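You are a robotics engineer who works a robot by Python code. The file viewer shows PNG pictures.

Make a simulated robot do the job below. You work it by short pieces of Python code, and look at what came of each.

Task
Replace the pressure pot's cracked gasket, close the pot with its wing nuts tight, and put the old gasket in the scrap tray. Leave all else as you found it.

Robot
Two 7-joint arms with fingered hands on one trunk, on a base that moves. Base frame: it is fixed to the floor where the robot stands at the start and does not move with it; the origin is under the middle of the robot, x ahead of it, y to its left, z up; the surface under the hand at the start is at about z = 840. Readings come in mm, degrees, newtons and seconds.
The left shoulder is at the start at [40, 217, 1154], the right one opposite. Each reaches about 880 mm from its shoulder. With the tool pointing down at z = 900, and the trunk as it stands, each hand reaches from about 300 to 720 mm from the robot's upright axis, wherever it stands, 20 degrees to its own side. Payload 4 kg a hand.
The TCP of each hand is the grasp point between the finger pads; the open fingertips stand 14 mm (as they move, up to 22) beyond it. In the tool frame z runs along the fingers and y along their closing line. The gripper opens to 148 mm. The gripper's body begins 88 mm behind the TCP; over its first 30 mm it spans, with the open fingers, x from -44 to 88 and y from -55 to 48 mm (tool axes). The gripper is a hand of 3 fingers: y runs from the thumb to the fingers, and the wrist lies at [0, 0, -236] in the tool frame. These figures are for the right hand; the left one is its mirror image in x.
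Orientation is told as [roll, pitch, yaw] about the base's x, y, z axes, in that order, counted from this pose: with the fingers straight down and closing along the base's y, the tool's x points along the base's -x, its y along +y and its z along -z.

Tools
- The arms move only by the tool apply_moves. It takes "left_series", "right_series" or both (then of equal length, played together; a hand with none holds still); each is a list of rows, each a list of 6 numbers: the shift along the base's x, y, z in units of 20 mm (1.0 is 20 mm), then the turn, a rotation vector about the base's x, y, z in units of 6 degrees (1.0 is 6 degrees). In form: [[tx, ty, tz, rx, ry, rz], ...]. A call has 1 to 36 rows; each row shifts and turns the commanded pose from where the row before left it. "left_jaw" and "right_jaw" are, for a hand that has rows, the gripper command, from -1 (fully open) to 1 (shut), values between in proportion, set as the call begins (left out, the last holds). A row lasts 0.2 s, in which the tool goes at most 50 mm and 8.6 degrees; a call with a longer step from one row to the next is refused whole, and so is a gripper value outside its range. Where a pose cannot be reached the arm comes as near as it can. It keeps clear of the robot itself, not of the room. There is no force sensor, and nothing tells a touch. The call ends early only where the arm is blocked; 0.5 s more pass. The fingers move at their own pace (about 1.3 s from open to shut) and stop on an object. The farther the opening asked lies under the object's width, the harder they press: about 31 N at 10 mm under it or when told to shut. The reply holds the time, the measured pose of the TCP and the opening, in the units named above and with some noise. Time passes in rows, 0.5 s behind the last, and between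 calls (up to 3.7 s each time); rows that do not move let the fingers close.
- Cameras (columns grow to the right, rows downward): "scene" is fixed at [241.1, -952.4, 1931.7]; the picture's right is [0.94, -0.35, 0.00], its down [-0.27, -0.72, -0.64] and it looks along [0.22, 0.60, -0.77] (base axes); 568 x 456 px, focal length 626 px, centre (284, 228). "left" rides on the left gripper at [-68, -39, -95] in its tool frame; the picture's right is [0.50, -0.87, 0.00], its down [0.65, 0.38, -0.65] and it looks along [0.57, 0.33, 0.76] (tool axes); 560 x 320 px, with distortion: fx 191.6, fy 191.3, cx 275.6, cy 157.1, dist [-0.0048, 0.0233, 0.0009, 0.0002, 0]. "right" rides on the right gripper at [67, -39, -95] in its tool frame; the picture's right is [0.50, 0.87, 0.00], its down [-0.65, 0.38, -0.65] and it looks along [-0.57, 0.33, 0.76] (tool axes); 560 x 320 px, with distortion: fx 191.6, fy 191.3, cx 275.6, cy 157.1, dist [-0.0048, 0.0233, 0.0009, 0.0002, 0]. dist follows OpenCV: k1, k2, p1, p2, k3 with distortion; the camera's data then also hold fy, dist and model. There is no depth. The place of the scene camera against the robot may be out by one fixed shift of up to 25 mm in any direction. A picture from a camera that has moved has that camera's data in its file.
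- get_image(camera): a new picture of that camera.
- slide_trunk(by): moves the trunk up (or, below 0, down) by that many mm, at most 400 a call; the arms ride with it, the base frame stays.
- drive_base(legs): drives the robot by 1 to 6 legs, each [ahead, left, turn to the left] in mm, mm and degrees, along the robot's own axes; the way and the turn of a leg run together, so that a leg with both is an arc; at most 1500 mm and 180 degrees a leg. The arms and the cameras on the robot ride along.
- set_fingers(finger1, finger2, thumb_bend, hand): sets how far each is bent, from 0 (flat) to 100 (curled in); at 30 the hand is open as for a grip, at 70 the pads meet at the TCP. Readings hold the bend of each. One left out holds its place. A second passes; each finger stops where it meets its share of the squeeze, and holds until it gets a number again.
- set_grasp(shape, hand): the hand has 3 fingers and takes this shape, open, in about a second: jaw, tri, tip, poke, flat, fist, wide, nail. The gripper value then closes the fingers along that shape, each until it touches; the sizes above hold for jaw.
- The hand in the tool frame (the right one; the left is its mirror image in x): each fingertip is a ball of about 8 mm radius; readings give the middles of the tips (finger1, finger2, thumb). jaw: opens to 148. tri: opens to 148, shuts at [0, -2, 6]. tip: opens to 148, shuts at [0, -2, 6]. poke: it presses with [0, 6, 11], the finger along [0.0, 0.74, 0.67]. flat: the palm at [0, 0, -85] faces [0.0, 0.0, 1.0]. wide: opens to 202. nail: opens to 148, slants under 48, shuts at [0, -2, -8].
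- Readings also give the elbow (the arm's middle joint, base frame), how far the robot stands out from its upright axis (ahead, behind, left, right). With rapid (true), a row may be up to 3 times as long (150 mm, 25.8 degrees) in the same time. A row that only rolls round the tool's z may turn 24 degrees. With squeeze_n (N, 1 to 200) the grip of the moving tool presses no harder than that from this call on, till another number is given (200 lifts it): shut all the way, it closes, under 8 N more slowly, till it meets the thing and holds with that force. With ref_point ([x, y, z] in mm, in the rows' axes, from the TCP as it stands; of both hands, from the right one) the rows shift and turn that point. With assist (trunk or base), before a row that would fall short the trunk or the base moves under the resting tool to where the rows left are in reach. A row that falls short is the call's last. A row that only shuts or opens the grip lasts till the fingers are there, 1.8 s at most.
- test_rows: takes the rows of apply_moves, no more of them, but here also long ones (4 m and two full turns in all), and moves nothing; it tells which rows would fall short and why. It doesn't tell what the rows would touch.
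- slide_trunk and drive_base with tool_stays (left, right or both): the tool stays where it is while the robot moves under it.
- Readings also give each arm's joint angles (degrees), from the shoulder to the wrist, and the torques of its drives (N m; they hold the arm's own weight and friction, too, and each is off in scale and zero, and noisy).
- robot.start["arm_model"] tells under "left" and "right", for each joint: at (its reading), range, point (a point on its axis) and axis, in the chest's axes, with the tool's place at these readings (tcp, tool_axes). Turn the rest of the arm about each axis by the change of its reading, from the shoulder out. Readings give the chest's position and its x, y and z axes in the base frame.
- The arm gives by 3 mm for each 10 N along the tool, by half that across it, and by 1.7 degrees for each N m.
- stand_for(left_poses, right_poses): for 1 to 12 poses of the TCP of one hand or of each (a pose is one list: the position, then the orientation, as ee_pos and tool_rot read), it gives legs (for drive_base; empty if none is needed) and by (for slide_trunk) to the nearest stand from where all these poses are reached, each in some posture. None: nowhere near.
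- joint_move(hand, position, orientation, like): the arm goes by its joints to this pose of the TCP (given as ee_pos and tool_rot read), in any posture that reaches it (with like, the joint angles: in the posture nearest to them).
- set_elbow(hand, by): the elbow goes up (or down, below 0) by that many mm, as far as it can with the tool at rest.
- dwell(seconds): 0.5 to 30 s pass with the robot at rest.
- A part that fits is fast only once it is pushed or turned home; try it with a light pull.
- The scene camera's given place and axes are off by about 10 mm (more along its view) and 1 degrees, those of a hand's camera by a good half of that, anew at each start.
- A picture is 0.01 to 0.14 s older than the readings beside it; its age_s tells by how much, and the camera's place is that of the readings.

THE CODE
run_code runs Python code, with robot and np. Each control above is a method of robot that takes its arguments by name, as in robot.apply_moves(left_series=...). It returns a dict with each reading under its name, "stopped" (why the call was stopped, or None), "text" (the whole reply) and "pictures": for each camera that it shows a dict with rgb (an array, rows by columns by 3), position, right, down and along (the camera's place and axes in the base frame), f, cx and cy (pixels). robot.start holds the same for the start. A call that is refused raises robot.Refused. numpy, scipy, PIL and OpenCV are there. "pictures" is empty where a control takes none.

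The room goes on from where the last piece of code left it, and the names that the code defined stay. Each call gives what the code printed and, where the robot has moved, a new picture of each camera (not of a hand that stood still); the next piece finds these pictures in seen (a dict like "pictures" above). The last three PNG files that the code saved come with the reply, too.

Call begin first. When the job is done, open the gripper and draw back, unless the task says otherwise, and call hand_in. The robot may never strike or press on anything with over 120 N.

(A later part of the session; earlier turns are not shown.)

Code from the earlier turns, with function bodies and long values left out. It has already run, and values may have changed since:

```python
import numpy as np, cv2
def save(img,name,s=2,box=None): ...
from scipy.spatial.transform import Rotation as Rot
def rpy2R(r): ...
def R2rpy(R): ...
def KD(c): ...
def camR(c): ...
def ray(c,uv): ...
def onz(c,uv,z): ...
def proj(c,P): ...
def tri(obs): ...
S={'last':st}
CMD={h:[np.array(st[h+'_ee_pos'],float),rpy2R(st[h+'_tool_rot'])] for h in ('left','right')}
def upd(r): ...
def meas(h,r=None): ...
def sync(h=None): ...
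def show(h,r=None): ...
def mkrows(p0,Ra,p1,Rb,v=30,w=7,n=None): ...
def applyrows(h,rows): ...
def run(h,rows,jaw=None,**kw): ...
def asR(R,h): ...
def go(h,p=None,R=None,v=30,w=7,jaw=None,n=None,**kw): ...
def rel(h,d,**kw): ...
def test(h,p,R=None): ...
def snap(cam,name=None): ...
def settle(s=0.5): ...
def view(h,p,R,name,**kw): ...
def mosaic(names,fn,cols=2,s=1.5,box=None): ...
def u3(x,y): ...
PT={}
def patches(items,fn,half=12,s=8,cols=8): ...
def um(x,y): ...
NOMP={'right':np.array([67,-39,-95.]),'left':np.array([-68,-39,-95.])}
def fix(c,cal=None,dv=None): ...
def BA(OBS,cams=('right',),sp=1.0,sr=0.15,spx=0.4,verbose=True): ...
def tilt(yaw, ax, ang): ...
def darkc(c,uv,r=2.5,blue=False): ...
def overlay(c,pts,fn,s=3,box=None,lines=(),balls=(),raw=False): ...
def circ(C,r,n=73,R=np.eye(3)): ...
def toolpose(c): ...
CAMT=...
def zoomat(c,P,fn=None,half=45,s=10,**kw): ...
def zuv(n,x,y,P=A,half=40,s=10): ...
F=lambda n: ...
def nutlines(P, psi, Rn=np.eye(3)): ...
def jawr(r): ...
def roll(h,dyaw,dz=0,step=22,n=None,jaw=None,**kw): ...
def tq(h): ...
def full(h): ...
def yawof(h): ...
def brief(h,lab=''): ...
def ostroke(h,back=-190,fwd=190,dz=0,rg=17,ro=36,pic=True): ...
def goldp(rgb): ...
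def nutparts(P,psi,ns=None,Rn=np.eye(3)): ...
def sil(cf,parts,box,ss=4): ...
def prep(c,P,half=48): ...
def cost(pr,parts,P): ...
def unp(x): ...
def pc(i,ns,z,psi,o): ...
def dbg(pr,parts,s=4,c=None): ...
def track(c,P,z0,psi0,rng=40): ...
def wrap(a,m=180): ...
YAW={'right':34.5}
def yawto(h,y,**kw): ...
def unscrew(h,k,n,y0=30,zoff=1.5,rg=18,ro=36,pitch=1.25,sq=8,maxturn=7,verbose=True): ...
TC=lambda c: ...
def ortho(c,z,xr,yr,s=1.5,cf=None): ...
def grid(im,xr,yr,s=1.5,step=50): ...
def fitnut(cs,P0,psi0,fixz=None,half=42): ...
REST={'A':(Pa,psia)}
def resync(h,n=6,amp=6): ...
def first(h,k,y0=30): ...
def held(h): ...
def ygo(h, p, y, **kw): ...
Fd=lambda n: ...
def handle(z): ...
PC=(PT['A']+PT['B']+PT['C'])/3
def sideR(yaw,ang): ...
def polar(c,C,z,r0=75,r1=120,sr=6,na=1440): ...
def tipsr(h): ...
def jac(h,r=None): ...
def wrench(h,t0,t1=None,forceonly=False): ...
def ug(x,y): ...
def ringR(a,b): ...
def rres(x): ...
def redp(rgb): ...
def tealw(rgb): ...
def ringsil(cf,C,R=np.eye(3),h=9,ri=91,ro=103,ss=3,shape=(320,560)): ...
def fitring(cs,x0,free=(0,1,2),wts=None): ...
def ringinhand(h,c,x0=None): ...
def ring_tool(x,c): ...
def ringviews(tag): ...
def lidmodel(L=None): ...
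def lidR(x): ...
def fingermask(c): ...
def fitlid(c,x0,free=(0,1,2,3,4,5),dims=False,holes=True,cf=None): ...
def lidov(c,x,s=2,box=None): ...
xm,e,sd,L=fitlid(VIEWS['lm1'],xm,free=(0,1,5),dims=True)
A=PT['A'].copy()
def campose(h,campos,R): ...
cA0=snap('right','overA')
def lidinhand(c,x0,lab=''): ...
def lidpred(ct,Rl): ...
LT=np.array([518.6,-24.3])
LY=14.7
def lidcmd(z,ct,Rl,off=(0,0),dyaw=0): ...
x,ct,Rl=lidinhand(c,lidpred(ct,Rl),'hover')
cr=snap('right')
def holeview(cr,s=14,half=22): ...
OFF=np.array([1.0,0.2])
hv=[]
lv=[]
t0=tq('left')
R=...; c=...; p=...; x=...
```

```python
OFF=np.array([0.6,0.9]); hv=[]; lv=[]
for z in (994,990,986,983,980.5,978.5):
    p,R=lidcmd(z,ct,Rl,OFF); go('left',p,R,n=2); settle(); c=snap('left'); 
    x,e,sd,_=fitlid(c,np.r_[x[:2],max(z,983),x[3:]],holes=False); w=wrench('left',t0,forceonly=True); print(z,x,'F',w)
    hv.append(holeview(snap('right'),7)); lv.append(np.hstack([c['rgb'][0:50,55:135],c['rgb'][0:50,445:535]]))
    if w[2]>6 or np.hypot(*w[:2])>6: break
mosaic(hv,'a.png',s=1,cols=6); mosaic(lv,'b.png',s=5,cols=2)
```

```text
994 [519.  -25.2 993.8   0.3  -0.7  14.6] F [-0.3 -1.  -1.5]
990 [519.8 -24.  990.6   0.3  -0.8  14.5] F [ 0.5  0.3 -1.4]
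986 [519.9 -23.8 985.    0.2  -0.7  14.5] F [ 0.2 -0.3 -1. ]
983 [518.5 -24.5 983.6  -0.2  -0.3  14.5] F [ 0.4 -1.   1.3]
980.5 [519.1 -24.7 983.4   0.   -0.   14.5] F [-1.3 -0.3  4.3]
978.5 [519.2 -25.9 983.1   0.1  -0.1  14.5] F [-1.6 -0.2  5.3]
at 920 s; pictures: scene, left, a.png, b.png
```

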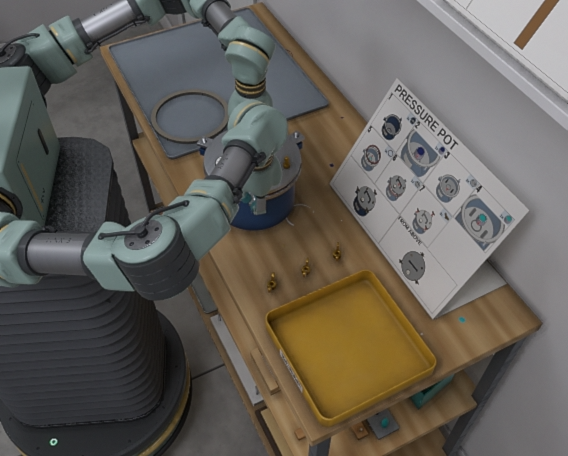

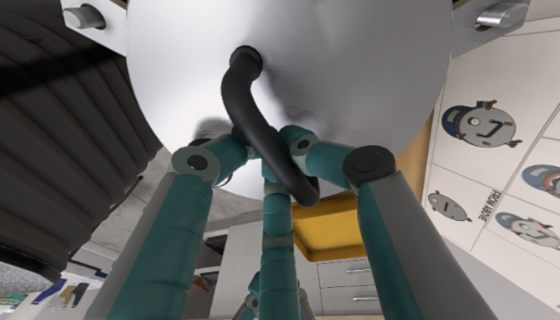

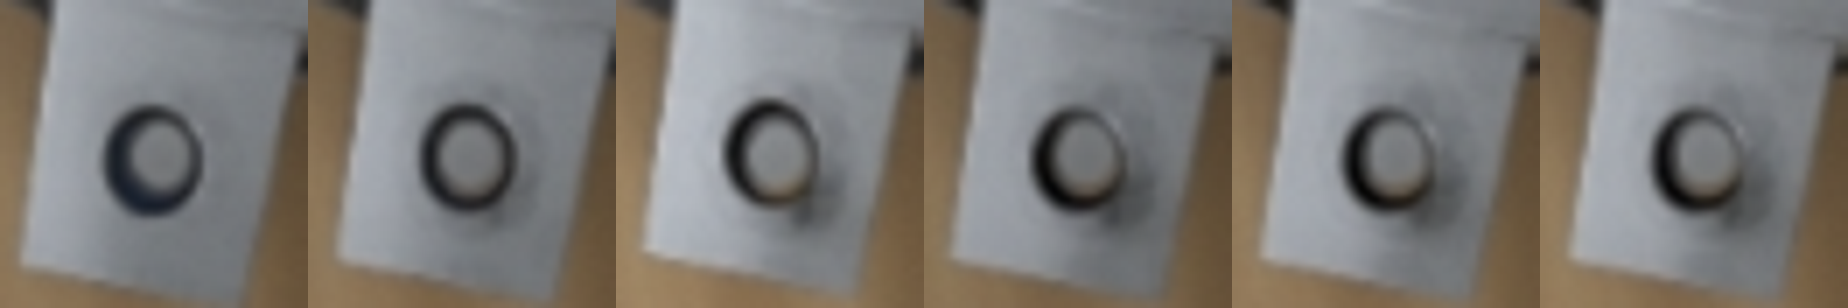

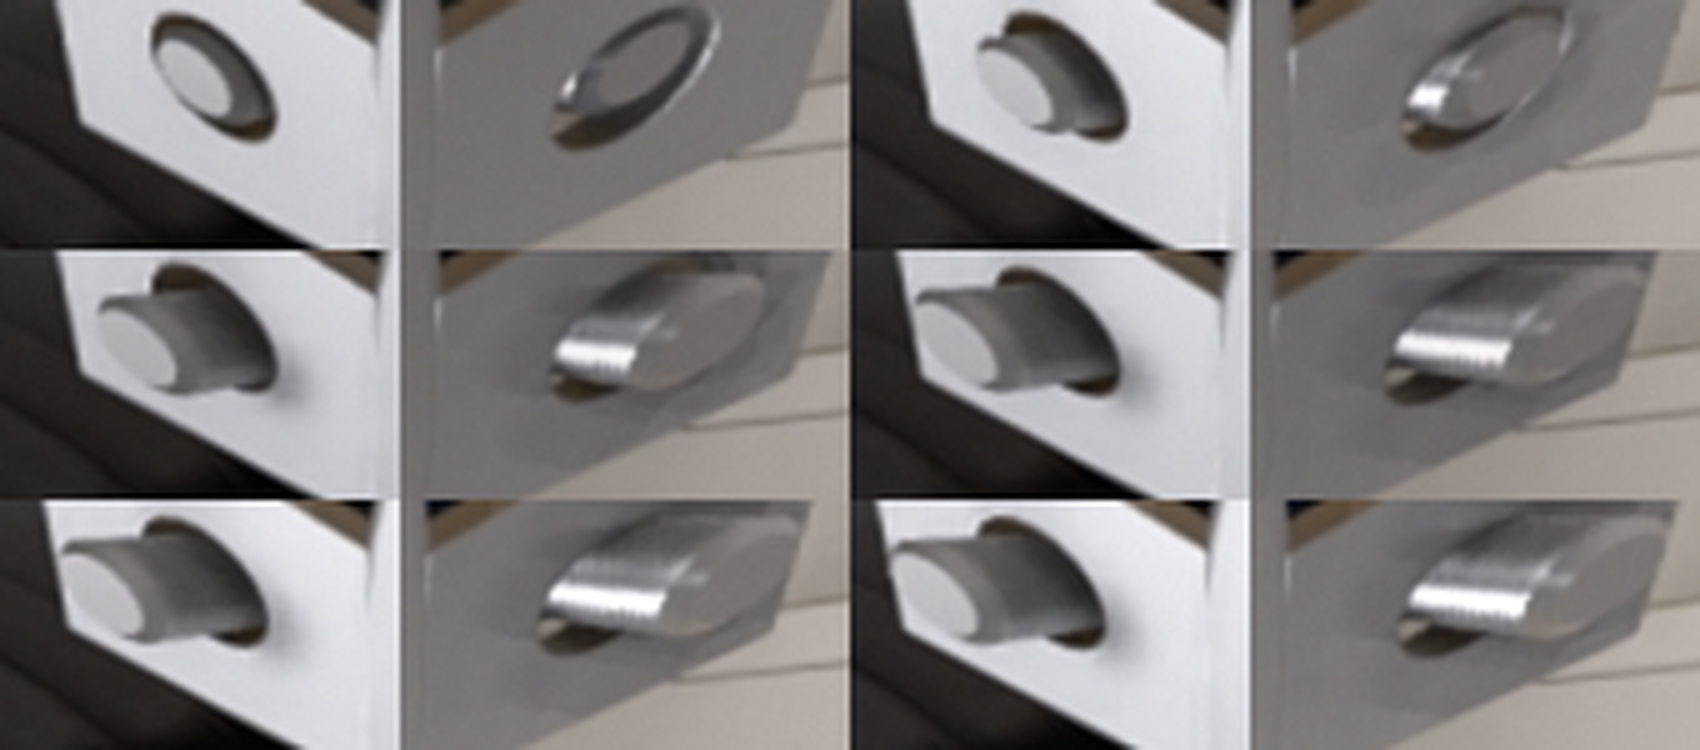

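```python
go('left',jaw=jawr(36),n=1); settle(); c=snap('left'); x,e,sd,_=fitlid(c,x,holes=False); print(x)
go('left',[PC[0],PC[1],1090],[0,0,104.6],v=12); go('left',[520,260,1130],v=30); YAW['left']=104.6
go('right',[470,-250,1090],[0,0,235]); YAW['right']=235.
ygo('right',[450,-290,1060],42,jaw=-1)
go('right',[455,-275,1005],sideR(42,28),v=15); settle(); r1=snap('right','side1')
go('right',[450,-250,1100],[0,0,60]); YAW['right']=60.
r=upd(robot.drive_base(legs=[[0,0,35]],tool_stays='right')); settle(); print(S['last']['robot x, y, heading']); sync(); show('left'); show('right')
YAW['left']=yawof('left'); YAW['right']=yawof('right'); resync('right')
save(r1['rgb'][::-1,::-1][50:170,200:360],'a.png',7)
```

```text
[519.8 -24.1 982.5   0.1  -0.2  14.5]
[-0.8, 2.3, 20.0]
left t 945.1 pos [272.2, 509.3, 1130.4] rot [-0.3, -0.1, 139.9] w 54.9 bend [55.0, 55.0, 55.0] q [136.1, 60.0, -115.0, 98.0, -112.6, 128.6, 19.4] | cmd [ 272.2  509.3 1130.4] [ -0.3  -0.1 139.9]
right t 945.1 pos [450.8, -245.9, 1100.0] rot [0.0, -0.2, 61.0] w 148.0 bend [30.0, 30.0, 30.0] q [137.1, 73.6, -108.4, 119.1, -116.5, 136.0, 45.1] | cmd [ 450.8 -245.9 1100. ] [ 0.  -0.2 61. ]
resync right [-0.8  0.7  0. ] sd [0.9 0.8 0.5] [-0.01, -0.01, -0.03]
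at 953 s; pictures: scene, right, left, a.png
```

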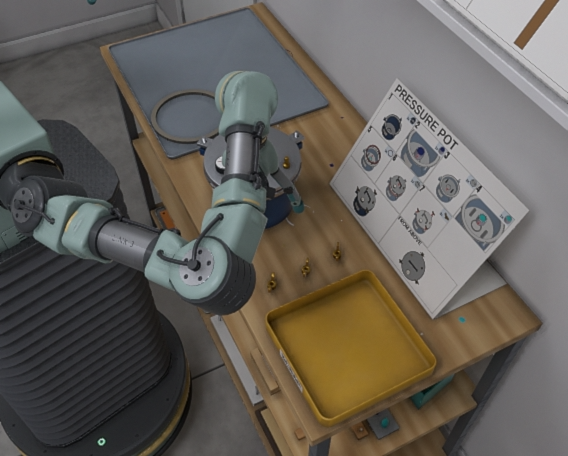

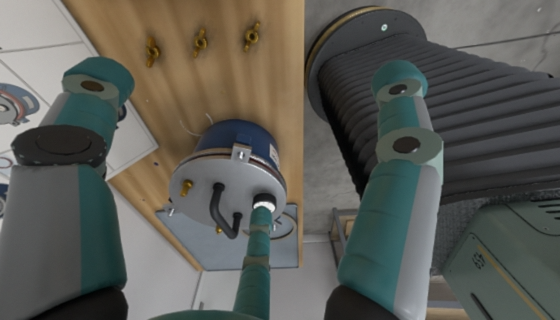

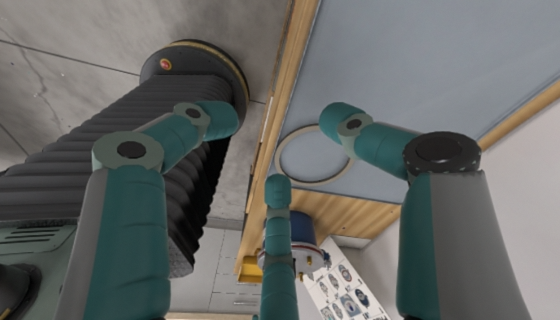

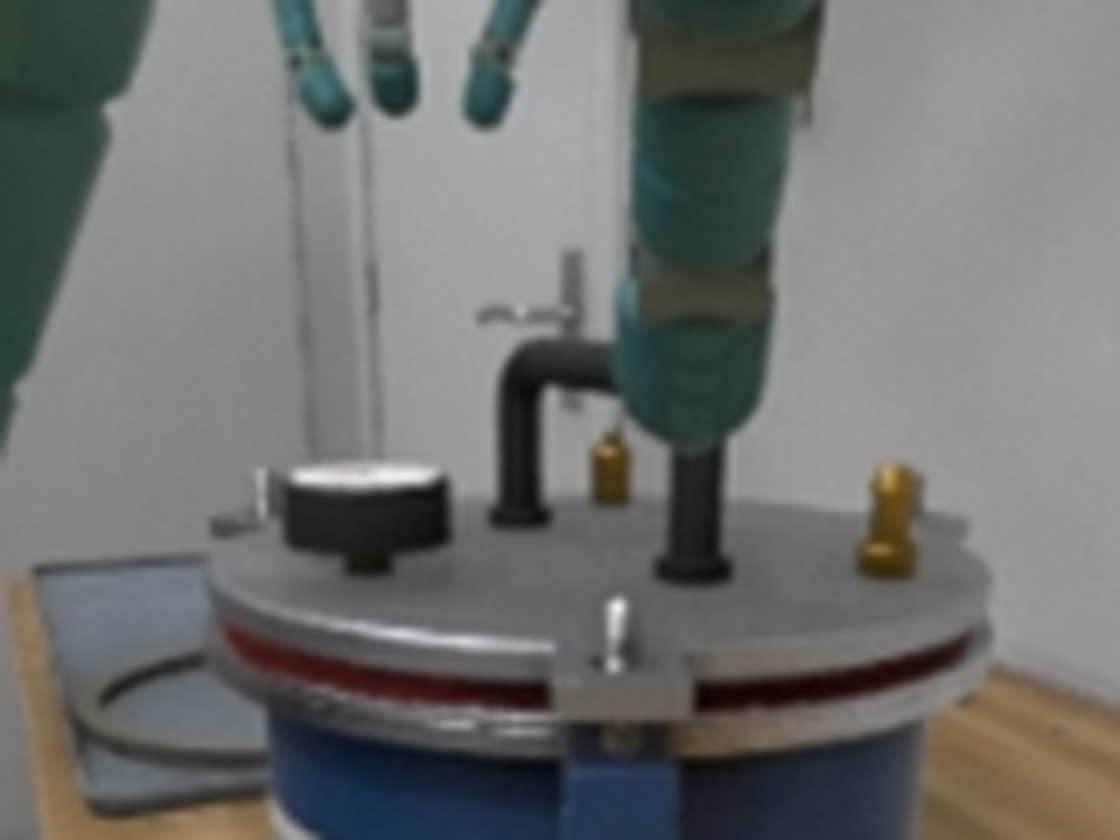

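```python
def cmdcam(c,h='right'):
    # camera placed by the commanded pose
    p,R=c['cmd']; d=dict(c); Rc=R@CAMT[h]; d['position']=p+R@NOMP[h]; d['right'],d['down'],d['along']=Rc.T; return fix(d)
def snapc(h):
    c=snap(h); c['cmd']=(CMD[h][0].copy(),CMD[h][1].copy()); return c
def studviews(k,yaws=(60,150,240),z=1018):
    P=STUD[k]; out=[]
    for y in yaws:
        ygo('right',[P[0],P[1],z],y,v=15); settle(); out.append(snapc('right')); brief('right')
    return out
STUD={k:np.r_[PT[k][:2],993.5] for k in 'ABC'}
go('right',[STUD['A'][0],STUD['A'][1],1075],[0,0,60],jaw=jawr(30)); YAW['right']=60.
SV={'A':studviews('A')}
ygo('right',[STUD['A'][0],STUD['A'][1],1080],150); ygo('right',[STUD['B'][0],STUD['B'][1],1080],60); SV['B']=studviews('B')
ygo('right',[STUD['B'][0],STUD['B'][1],1080],150); ygo('right',[STUD['C'][0],STUD['C'][1],1080],60); SV['C']=studviews('C')
ygo('right',[STUD['C'][0],STUD['C'][1],1085],150)
patches([(k+str(i),c,proj(cmdcam(c),STUD[k])[0]) for k in 'ABC' for i,c in enumerate(SV[k])],'a.png',half=14,s=14,cols=3)
```

```text
t 956.7 d [1.2 1.4 0.6] z 1018.0 yaw 60.0 w 43.9 tips [ 24.8  15.3   5.7 -24.8  15.    6.3  -0.2 -29.5   5.6] q7 70.7 tq [11.67, -4.57, 6.55, -1.7, 0.22, 0.18, 0.1]
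 t 960.4 d [-0.3  1.3  0.9] z 1018.0 yaw 150.0 w 44.1 tips [ 25.7  15.1   5.6 -24.8  15.    6.3  -0.2 -29.5   5.6] q7 -17.6 tq [10.75, -5.53, 6.46, -1.89, 0.21, 0.14, 0.14]
 t 964.0 d [1.2 0.9 1. ] z 1018.0 yaw -120.0 w 44.1 tips [ 25.7  15.1   5.6 -24.8  15.    6.3  -0.2 -29.5   5.6] q7 -106.8 tq [11.09, -6.62, 6.48, -1.96, 0.25, 0.17, 0.14]
 t 973.2 d [0.6 0.2 1. ] z 1018.0 yaw 60.0 w 44.1 tips [ 25.7  15.1   5.6 -24.8  15.    6.3  -0.2 -29.5   5.6] q7 54.1 tq [17.87, -2.32, 6.16, -1.66, 0.21, 0.19, 0.13]
 t 976.8 d [0.8 0.5 1.3] z 1018.0 yaw 150.0 w 44.1 tips [ 25.7  15.1   5.6 -24.8  15.    6.3  -0.2 -29.5   5.6] q7 -34.9 tq [17.7, -1.94, 6.12, -2.14, 0.21, 0.15, 0.14]
 t 980.5 d [-0.5 -0.1 -0.7] z 1018.0 yaw -120.0 w 44.1 tips [ 25.7  15.1   5.6 -24.8  15.    6.3  -0.2 -29.5   5.6] q7 -123.9 tq [17.64, -2.47, 6.01, -2.45, 0.26, 0.17, 0.15]
 t 988.8 d [1.  1.7 1. ] z 1018.0 yaw 60.0 w 44.1 tips [ 25.7  15.1   5.6 -24.8  15.    6.3  -0.2 -29.5   5.6] q7 97.9 tq [14.84, -0.83, 6.66, -1.78, 0.25, 0.2, 0.11]
 t 992.5 d [ 1.3  1.8 -0.5] z 1018.0 yaw 150.0 w 44.1 tips [ 25.7  15.1   5.6 -24.8  15.    6.3  -0.2 -29.5   5.6] q7 9.9 tq [14.48, -1.05, 6.61, -2.01, 0.2, 0.15, 0.14]
 t 996.2 d [-0.4  1.3  1.1] z 1018.0 yaw -120.0 w 44.1 tips [ 25.7  15.1   5.6 -24.8  15.    6.3  -0.2 -29.5   5.6] q7 -79.3 tq [14.33, -1.53, 6.43, -2.31, 0.25, 0.15, 0.16]
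at 999 s; pictures: scene, right, a.png
```

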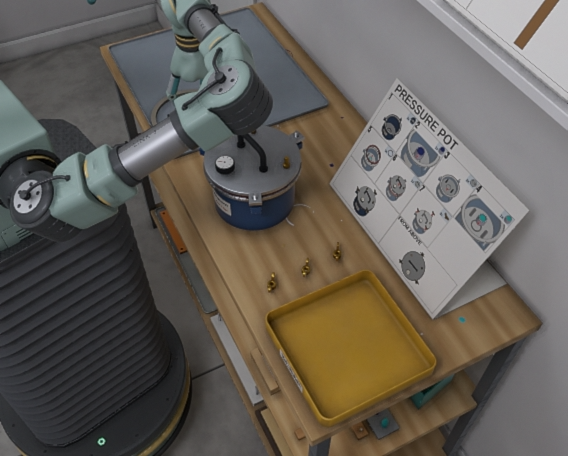

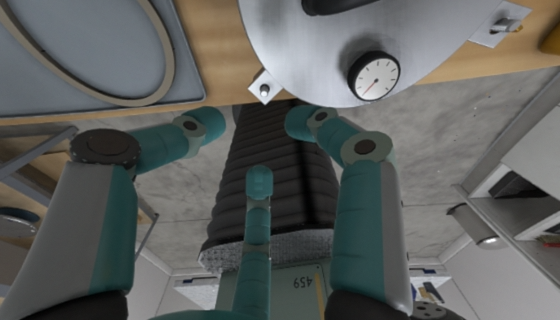

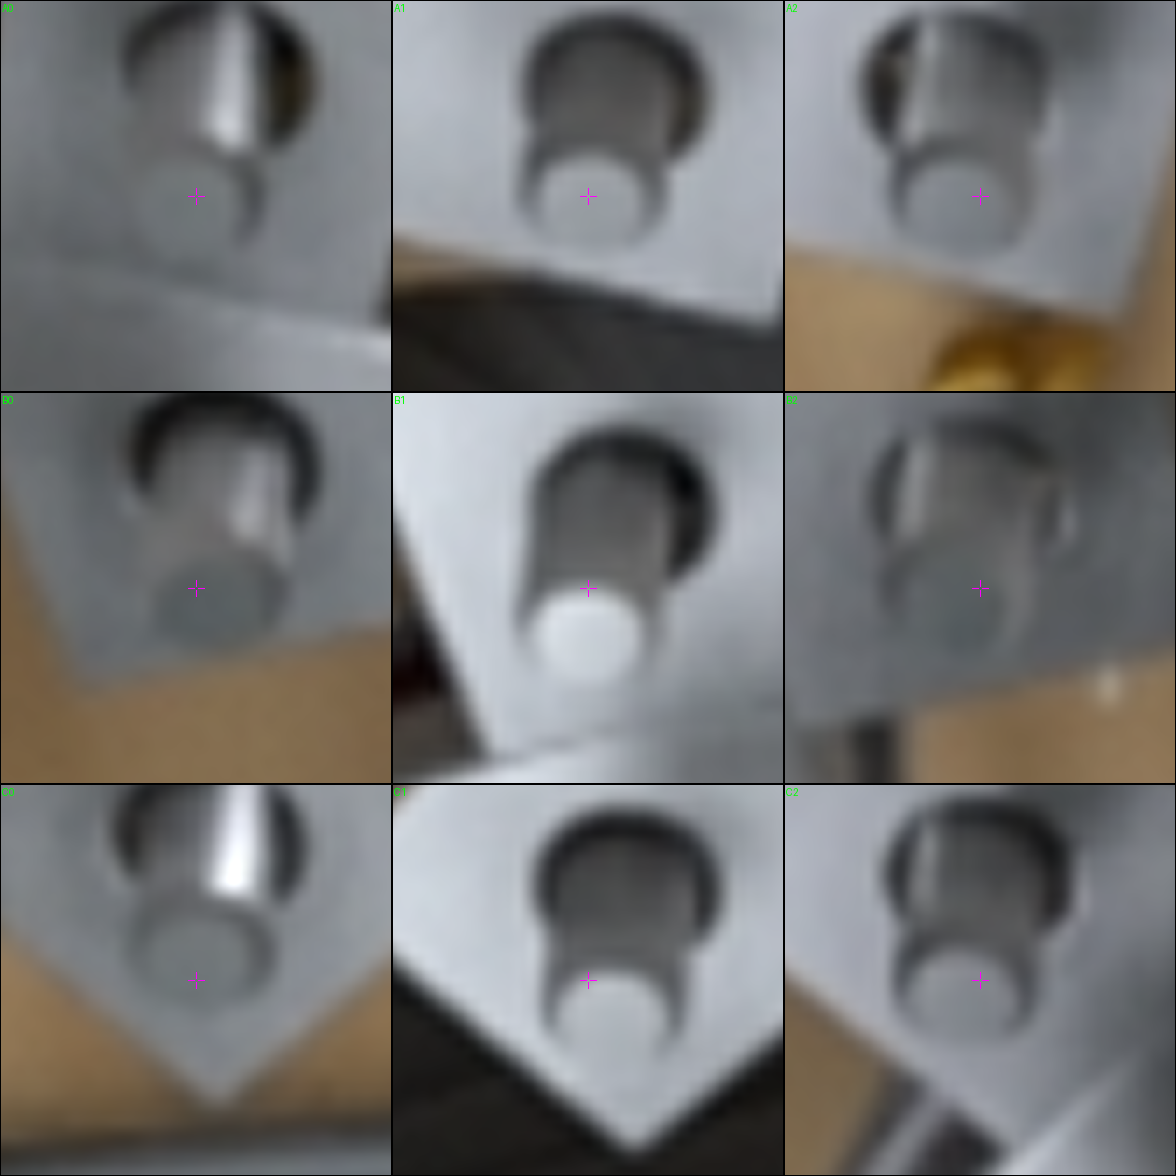

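```python
offs={'A':[(-6,8),(2,7),(-22,9)],'B':[(20,22),(0,48),(-18,34)],'C':[(4,-20),(24,45),(-18,20)]}
STC={}
for k in 'ABC':
    obs=[]
    for c,o in zip(SV[k],offs[k]):
        cc=cmdcam(c); uv=proj(cc,STUD[k])[0]+np.array(o)/14; obs.append((cc,uv)); print(k,c['cmd'][0],onz(cc,uv,993.5))
    p,e=tri(obs); print(k,p,e); STC[k]=p
c=snap('scene'); save(c['rgb'],'a.png',2)
```

```text
A [ 487.  -139.9 1018. ] [ 487.4 -139.3  993.5]
A [ 487.  -139.9 1018. ] [ 486.6 -139.9  993.5]
A [ 487.  -139.9 1018. ] [ 485.8 -140.4  993.5]
A [ 486.7 -139.9  994.2] [0.6 0.3 0.8]
B [ 634.3    5.7 1018. ] [633.3   7.1 993.5]
B [ 634.3    5.7 1018. ] [631.3   5.8 993.5]
B [ 634.3    5.7 1018. ] [633.3   3.5 993.5]
B [633.3   5.4 996.3] [0.2 0.2 0.3]
C [ 434.9   60.3 1018. ] [434.6  59.  993.5]
C [ 434.9   60.3 1018. ] [432.   59.1 993.5]
C [ 434.9   60.3 1018. ] [433.8  59.  993.5]
C [433.8  59.  994.5] [0.9 1.  0.6]
at 999 s; pictures: a.png
```

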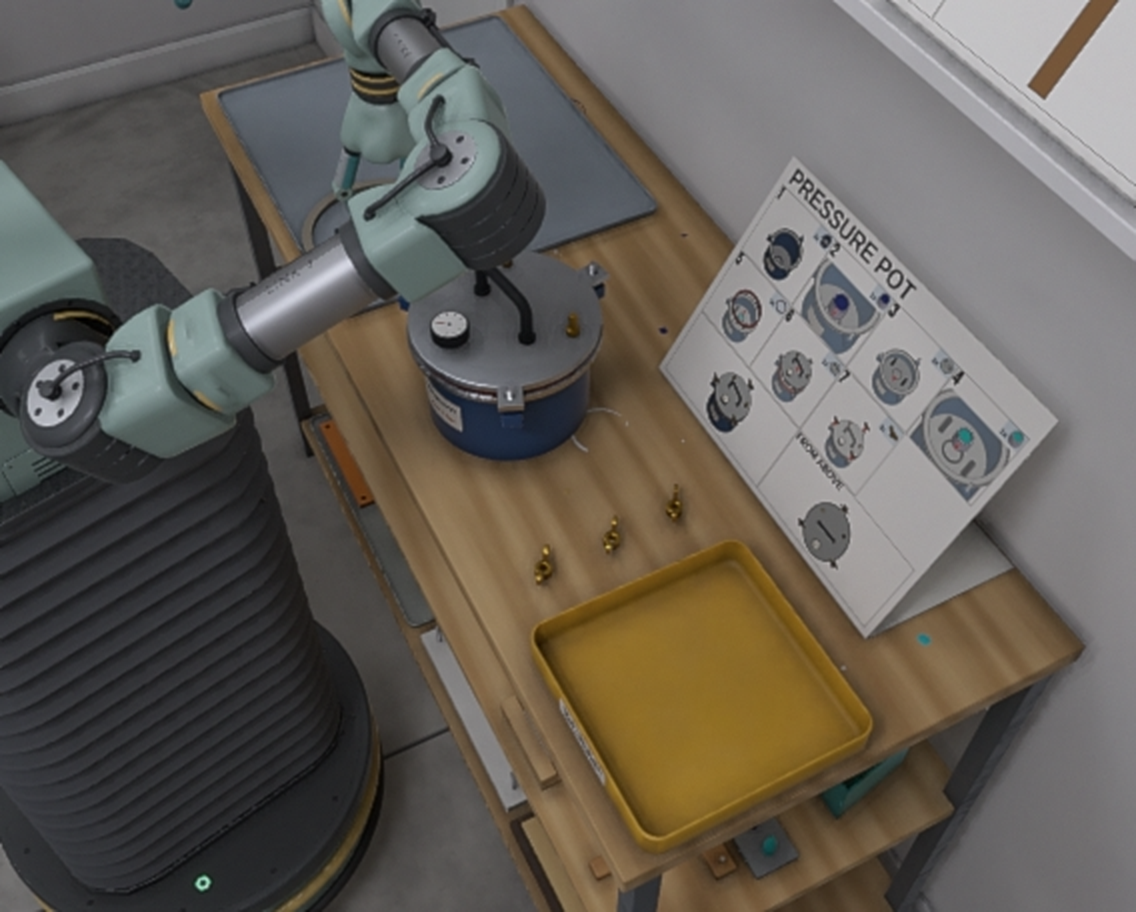

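```python
h='right'
TG={'A':np.array([486.6,-139.9,994]),'B':np.array([633.2,5.4,994]),'C':np.array([433.7,59.0,994])}
r=ygo(h,[470,-200,1085],100); 
r=ygo(h,[474.5,-266,930],57,jaw=jawr(27)); brief(h)
r=go(h,[474.5,-266,885],v=15); settle(); c1=snapc(h); brief(h)
P,psi,f,ims=fitnut([cmdcam(c1)] if False else [c1],REST['C'][0],57,fixz=851.5); print(P,psi,f)
mosaic(ims,'a.png',cols=1,s=1)
save(c1['rgb'],'b.png',2)
```

```text
t 1004.5 d [0.3 1.4 2.7] z 930.0 yaw 57.0 w 37.7 tips [ 23.   12.7   6.1 -23.2  14.2   5.8  -0.3 -27.    5.7] q7 60.9 tq [7.09, -7.62, 6.77, -0.93, 0.28, 0.09, 0.17]
 t 1006.5 d [1.3 1.5 2.4] z 885.0 yaw 57.0 w 37.7 tips [ 23.   12.7   6.1 -23.2  14.2   5.8  -0.3 -27.    5.7] q7 65.4 tq [7.5, -5.76, 6.49, -0.24, 0.21, 0.2, 0.13]
[ 474.4 -269.5  851.5] 56.3537310563831 172.98130040911212
at 1006 s; pictures: scene, right, a.png, b.png
```

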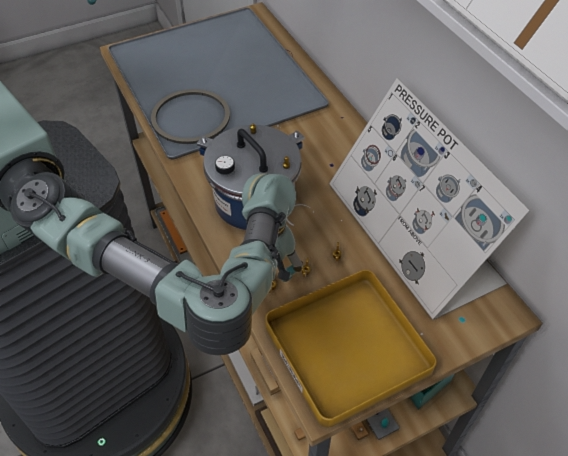

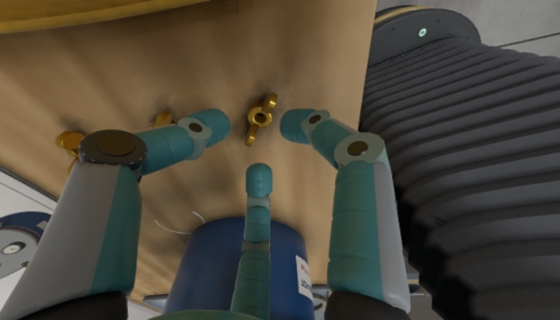

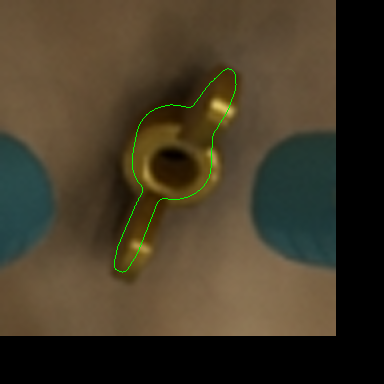

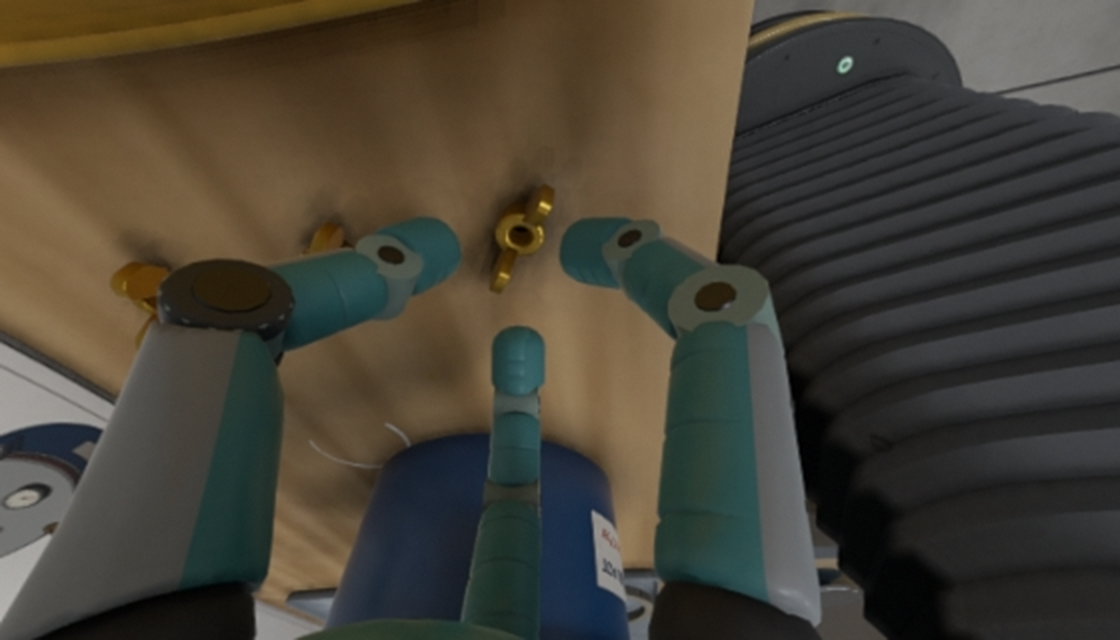

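```python
r=go(h,[474.0,-268,866],v=8); settle(); c2=snapc(h); brief(h)
P,psi,f,ims=fitnut([c2],REST['C'][0],57,fixz=851.5); print(P,psi,f, P-c2['tp'])
r=go(h,[474.0,-268,854.5],v=5); settle(); c3=snapc(h); brief(h)
mosaic([c2['rgb'],c3['rgb']],'a.png',cols=2,s=6,box=(200,85,320,200))
```

```text
t 1008.1 d [ 0.7 -0.8  2.6] z 866.0 yaw 57.0 w 37.7 tips [ 23.   12.7   6.1 -23.2  14.2   5.8  -0.3 -27.    5.7] q7 67.3 tq [8.05, -3.96, 6.46, 0.1, 0.24, 0.17, 0.12]
[ 476.1 -269.5  851.5] 56.61509014440005 219.29515499350146 [  1.4  -0.7 -17.1]
 t 1009.6 d [0.5 1.5 4.5] z 854.5 yaw 57.0 w 37.7 tips [ 23.   12.7   6.1 -23.2  14.2   5.8  -0.3 -27.    5.7] q7 68.4 tq [7.72, -4.1, 6.35, 0.12, 0.22, 0.19, 0.13]
at 1010 s; pictures: scene, right, a.png
```

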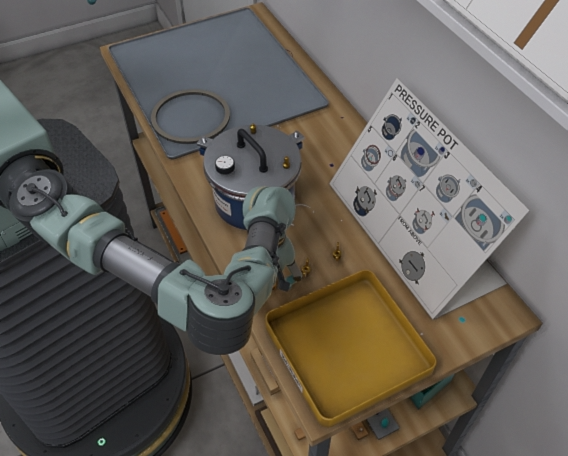

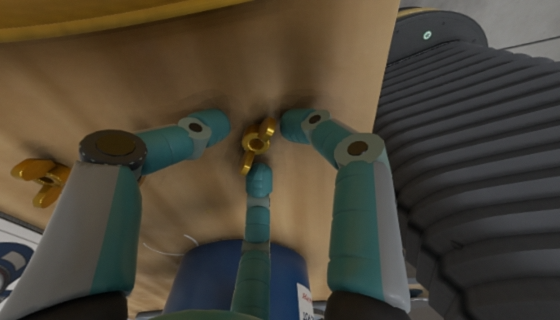

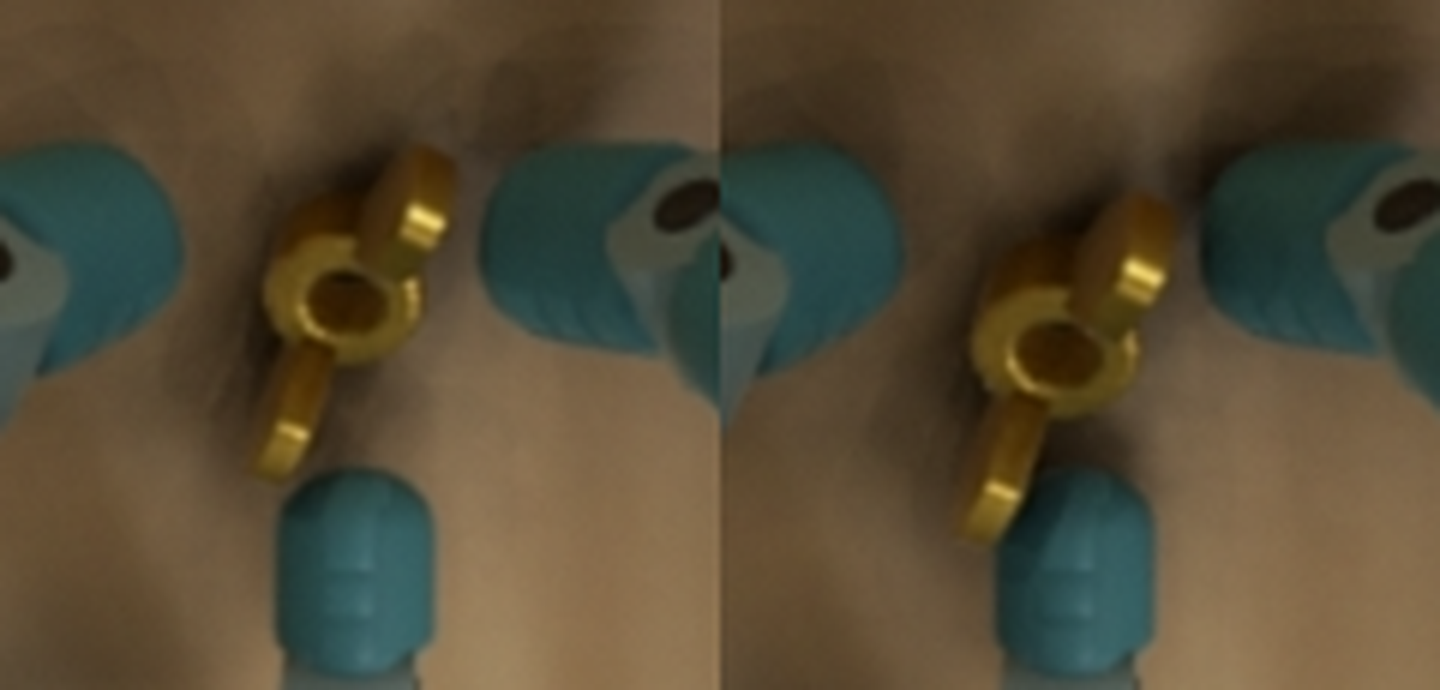

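```python
ps=[]
for i in range(6):
    settle(); ps.append(meas(h)[0]); 
print(np.array(ps)-CMD[h][0])
rel(h,[0,0,8],n=1); resync(h,4,3); brief(h)
print(S['last']['text'][:1500])
```

```text
[[0.5 1.5 4.6]
 [0.5 1.5 4.6]
 [0.5 1.5 4.6]
 [0.5 1.5 4.6]
 [0.5 1.5 4.6]
 [0.5 1.5 4.6]]
resync right [0.5 0.7 1.8] sd [0.4 0.8 0.4] [-0.09, 0.07, -0.05]
 t 1018.1 d [ 0.4  0.9 -0.8] z 864.3 yaw 57.0 w 37.7 tips [ 23.   12.7   6.1 -23.2  14.2   5.8  -0.3 -27.    5.7] q7 67.7 tq [7.48, -4.42, 6.44, 0.08, 0.23, 0.19, 0.12]
t: 1018.1
left_ee_pos: [271.8, 510.1, 1130.3]
left_tool_rot: [-0.3, -0.1, 139.9]
left_grip_width: 54.9
left_shape: jaw
left_bend: [55.0, 55.0, 55.0]
left_fingertips: [[-30.6, 18.0, 5.5], [30.8, 18.8, 5.4], [-0.2, -36.1, 6.1]]
left_joint angles: [135.8, 60.3, -114.9, 98.4, -112.6, 128.2, 19.7]
left_joint torques: [11.42, -5.55, 4.38, -0.35, -0.15, 0.12, -0.08]
left_elbow: [2.8, 552.3, 1293.8]
right_ee_pos: [474.9, -266.4, 863.5]
right_tool_rot: [0.0, 0.1, 56.9]
right_grip_width: 37.7
right_shape: jaw
right_bend: [60.0, 60.0, 60.0]
right_fingertips: [[23.0, 12.7, 6.1], [-23.2, 14.2, 5.8], [-0.3, -27.0, 5.7]]
right_joint angles: [104.7, 80.0, -118.1, 122.0, -122.7, 92.0, 67.7]
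right_joint torques: [7.48, -4.42, 6.44, 0.08, 0.23, 0.19, 0.12]
right_elbow: [319.6, -493.8, 1168.3]
trunk travel left (down, up): [-326.0, 180.0]
robot x, y, heading: [-0.8, 2.3, 20.0]
stands out: [499.0, 276.0, 595.0, 643.0]
chest position: [3.0, 1.2, 1157.4]
chest axes: [[0.9393, 0.3431, -0.0032], [-0.3431, 0.9393, 0.0002], [0.0031, 0.0009, 1.0]]
at 1018 s; pictures: scene, right
```

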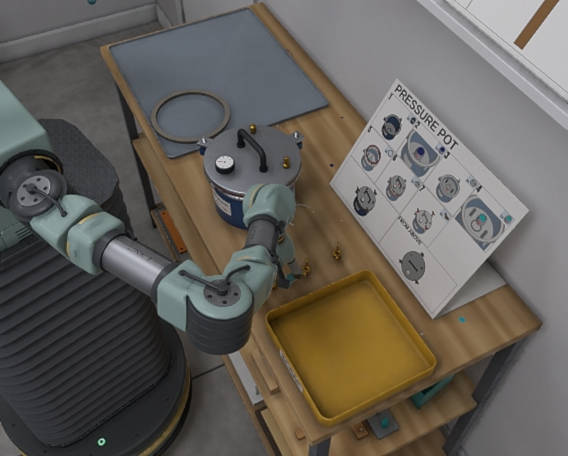

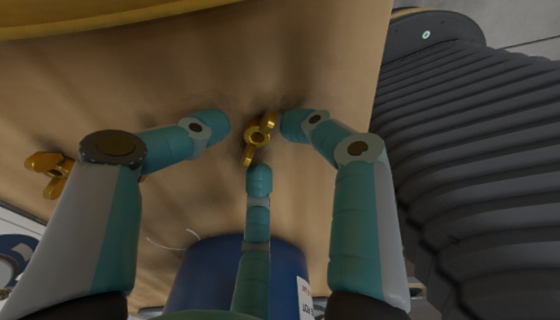

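```python
SHIFT=np.array([0.5,0.7,1.8])
r=go(h,[474.8,-267.8,856],v=5); brief(h,'down')
go(h,jaw=1,n=1,squeeze_n=5); go(h,n=2); brief(h,'grip'); c1=snapc(h)
go(h,[474.8,-267.8,880],v=8); brief(h,'up'); c2=snapc(h)
mosaic([c1['rgb'],c2['rgb']],'a.png',cols=2,s=6,box=(200,85,320,200))
```

```text
down t 1018.8 d [-0.1  0.   0.7] z 856.0 yaw 57.0 w 37.7 tips [ 23.   12.7   6.1 -23.2  14.2   5.8  -0.3 -27.    5.7] q7 68.4 tq [7.29, -4.3, 6.21, -0.15, 0.14, 0.1, 0.17]
grip t 1020.9 d [-0.   0.   0.8] z 856.0 yaw 57.0 w 13.9 tips [ 11.7   6.4   5.8 -13.2   8.1   6.    0.1 -16.9   5.9] q7 68.4 tq [7.66, -4.32, 6.27, 0.17, 0.23, 0.15, 0.12]
up t 1022.0 d [ 2.  -0.2  0. ] z 880.0 yaw 57.0 w 13.9 tips [ 11.7   6.4   5.8 -13.2   8.1   6.    0.1 -16.9   5.9] q7 65.8 tq [8.11, -5.11, 6.83, -0.01, 0.28, 0.24, 0.09]
at 1022 s; pictures: scene, right, a.png
```

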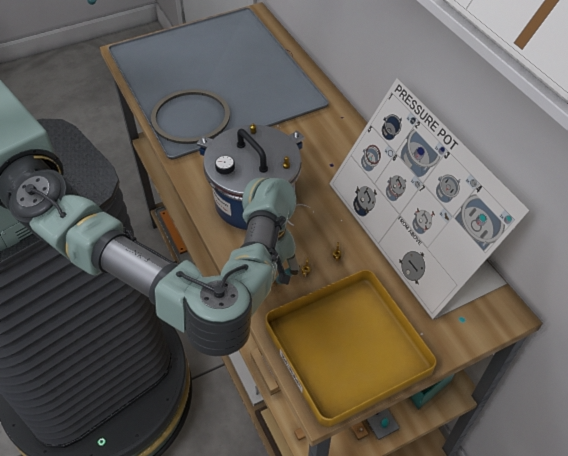

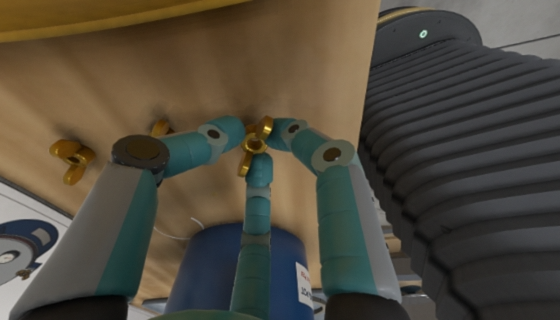

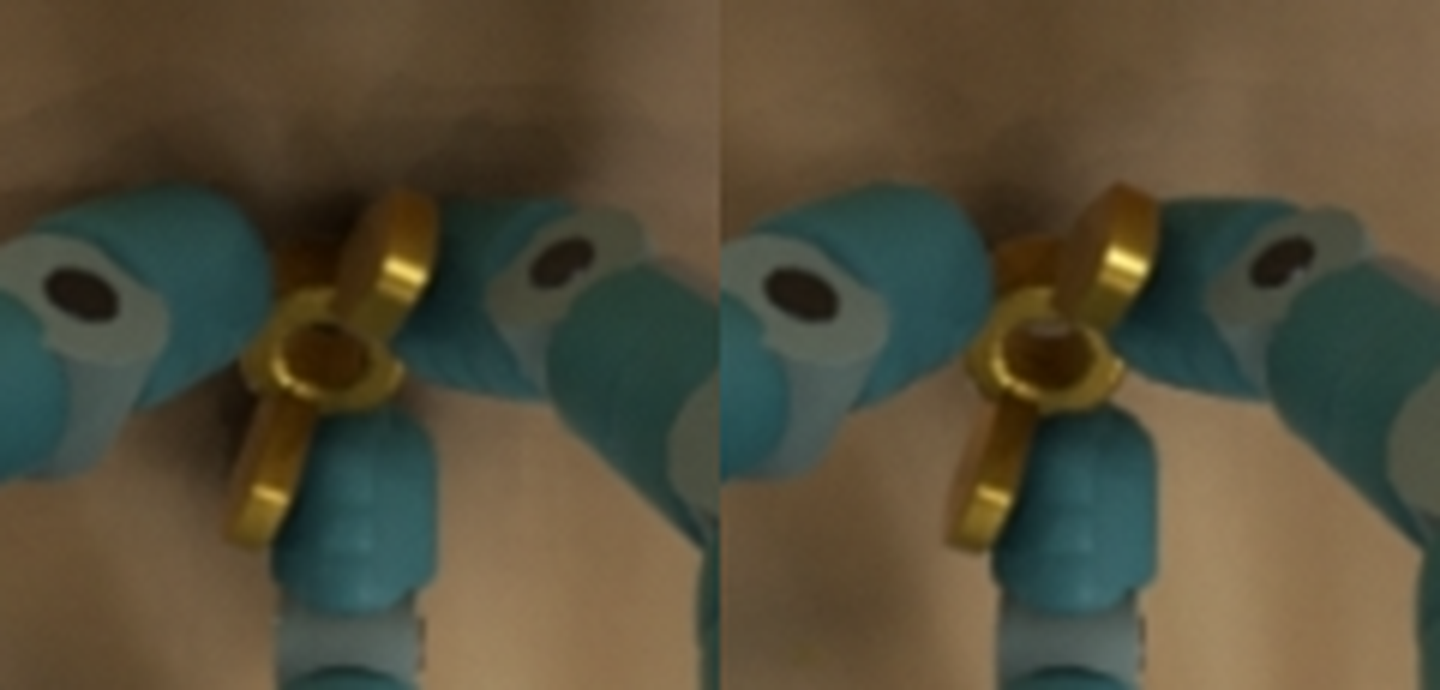

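```python
def toolpt(c,uv,zt):
    cf=cmdcam(c); p,R=c['cmd']; o,d=ray(cf,uv); ot=(o-p)@R; dt=d@R; return ot+dt*(zt-ot[2])/dt[2]
print(toolpt(c1,(200+322/6,85+352/6),4.5), toolpt(c2,(200+(1043-720)/6,85+352/6),4.5))
go(h,[474.8,-267.8,1062],v=35); 
T=TG['C']+SHIFT
ygo(h,[T[0],T[1],1062],147,v=35,w=8); yawto(h,230,step=15)
go(h,[T[0],T[1],1020],v=15); settle(); brief(h,'hover'); c3=snapc(h)
mosaic([c2['rgb'],c3['rgb']],'a.png',cols=2,s=6,box=(200,85,320,200))
```

```text
[-0.1 -2.4  4.5] [-0.1 -2.3  4.5]
hover t 1031.2 d [-1.2  1.2  0. ] z 1020.0 yaw -130.0 w 14.2 tips [ 10.8   6.5   6.8 -12.8   8.    5.8   0.1 -16.9   5.9] q7 -69.1 tq [14.87, -0.72, 6.63, -2.27, 0.24, 0.17, 0.13]
at 1031 s; pictures: scene, right, a.png
```

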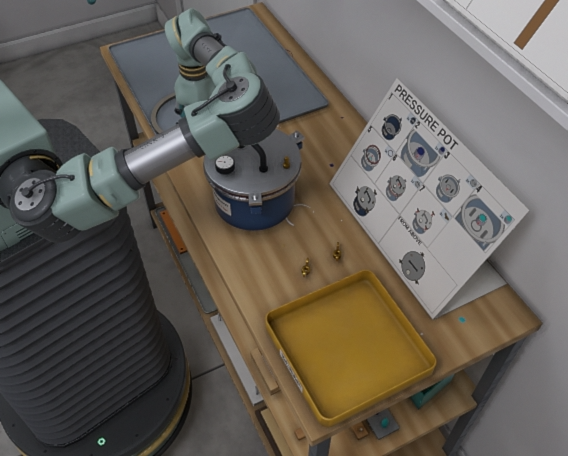

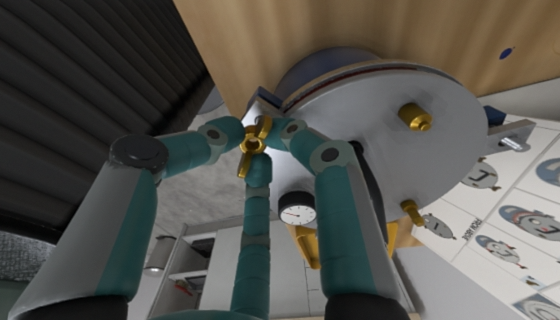

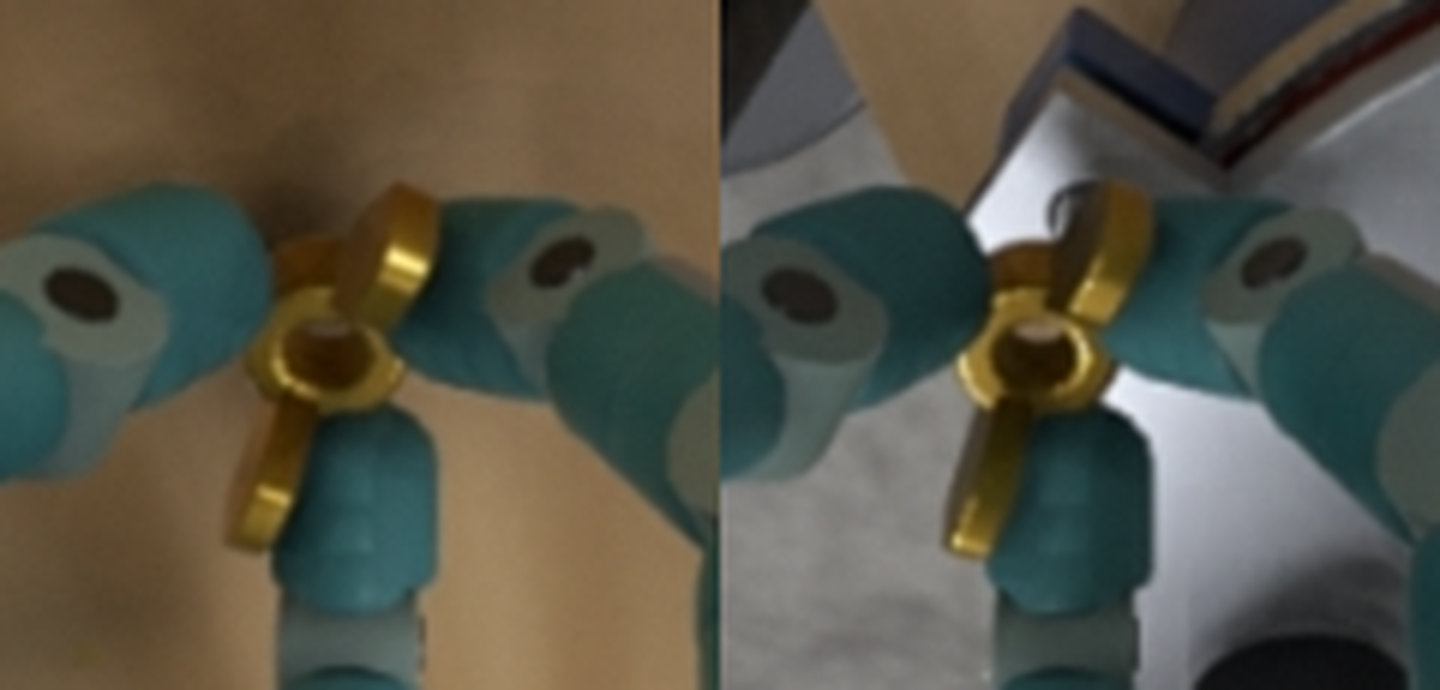

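```python
def nutgo(T,z,yaw,off,**kw):
    R=asR([0,0,yaw],'right'); p=np.array([T[0],T[1],z])-R@np.array([off[0],off[1],0]); r=go('right',p,R,**kw); YAW['right']=yaw; return r
off=np.array([-1.0,-2.3])
nutgo(T,1014,230,off,v=4); t0=tq(h); cs=[snapc(h)]; brief(h)
for z in (1011,1008.5,1006,1003.5):
    nutgo(T,z,230,off,n=1); F=wrench(h,t0,forceonly=True); cs.append(snapc(h)); brief(h,str(F))
    if F[2]>8: break
mosaic([c['rgb'] for c in cs],'a.png',cols=3,s=4,box=(200,85,320,200))
```

```text
t 1032.0 d [0.1 0.2 1.3] z 1014.0 yaw -130.0 w 14.2 tips [ 10.8   6.5   6.8 -12.8   8.    5.8   0.1 -16.9   5.9] q7 -69.2 tq [14.24, -0.71, 6.41, -2.37, 0.17, 0.07, 0.11]
[ 0.5 -0.2  0.3] t 1032.7 d [0.4 1.1 1.1] z 1011.0 yaw -130.0 w 14.2 tips [ 10.8   6.5   6.8 -12.8   8.    5.8   0.1 -16.9   5.9] q7 -69.0 tq [14.3, -1.7, 6.43, -1.78, 0.21, 0.09, 0.17]
[ 0.8  0.5 -0.1] t 1033.3 d [0.8 0.1 0.9] z 1008.5 yaw -130.0 w 14.3 tips [ 10.8   6.5   6.8 -12.8   8.    5.8   0.1 -16.9   5.9] q7 -68.8 tq [14.3, -0.72, 6.43, -1.62, 0.33, 0.21, 0.14]
[1.1 0.9 0.5] t 1034.1 d [-0.1  1.1  0.8] z 1006.0 yaw -130.0 w 14.3 tips [ 10.8   6.5   6.8 -12.8   8.    5.8   0.1 -16.9   5.9] q7 -68.5 tq [14.06, -0.77, 6.11, -1.54, 0.44, 0.31, 0.09]
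[ 2.  -0.1  0.4] t 1034.6 d [0.7 1.1 0.4] z 1003.5 yaw -130.0 w 14.3 tips [ 10.8   6.5   6.8 -12.8   8.    5.8   0.1 -16.9   5.9] q7 -68.1 tq [14.1, -2.06, 6.52, -1.18, 0.53, 0.2, 0.16]
at 1035 s; pictures: scene, right, a.png
```

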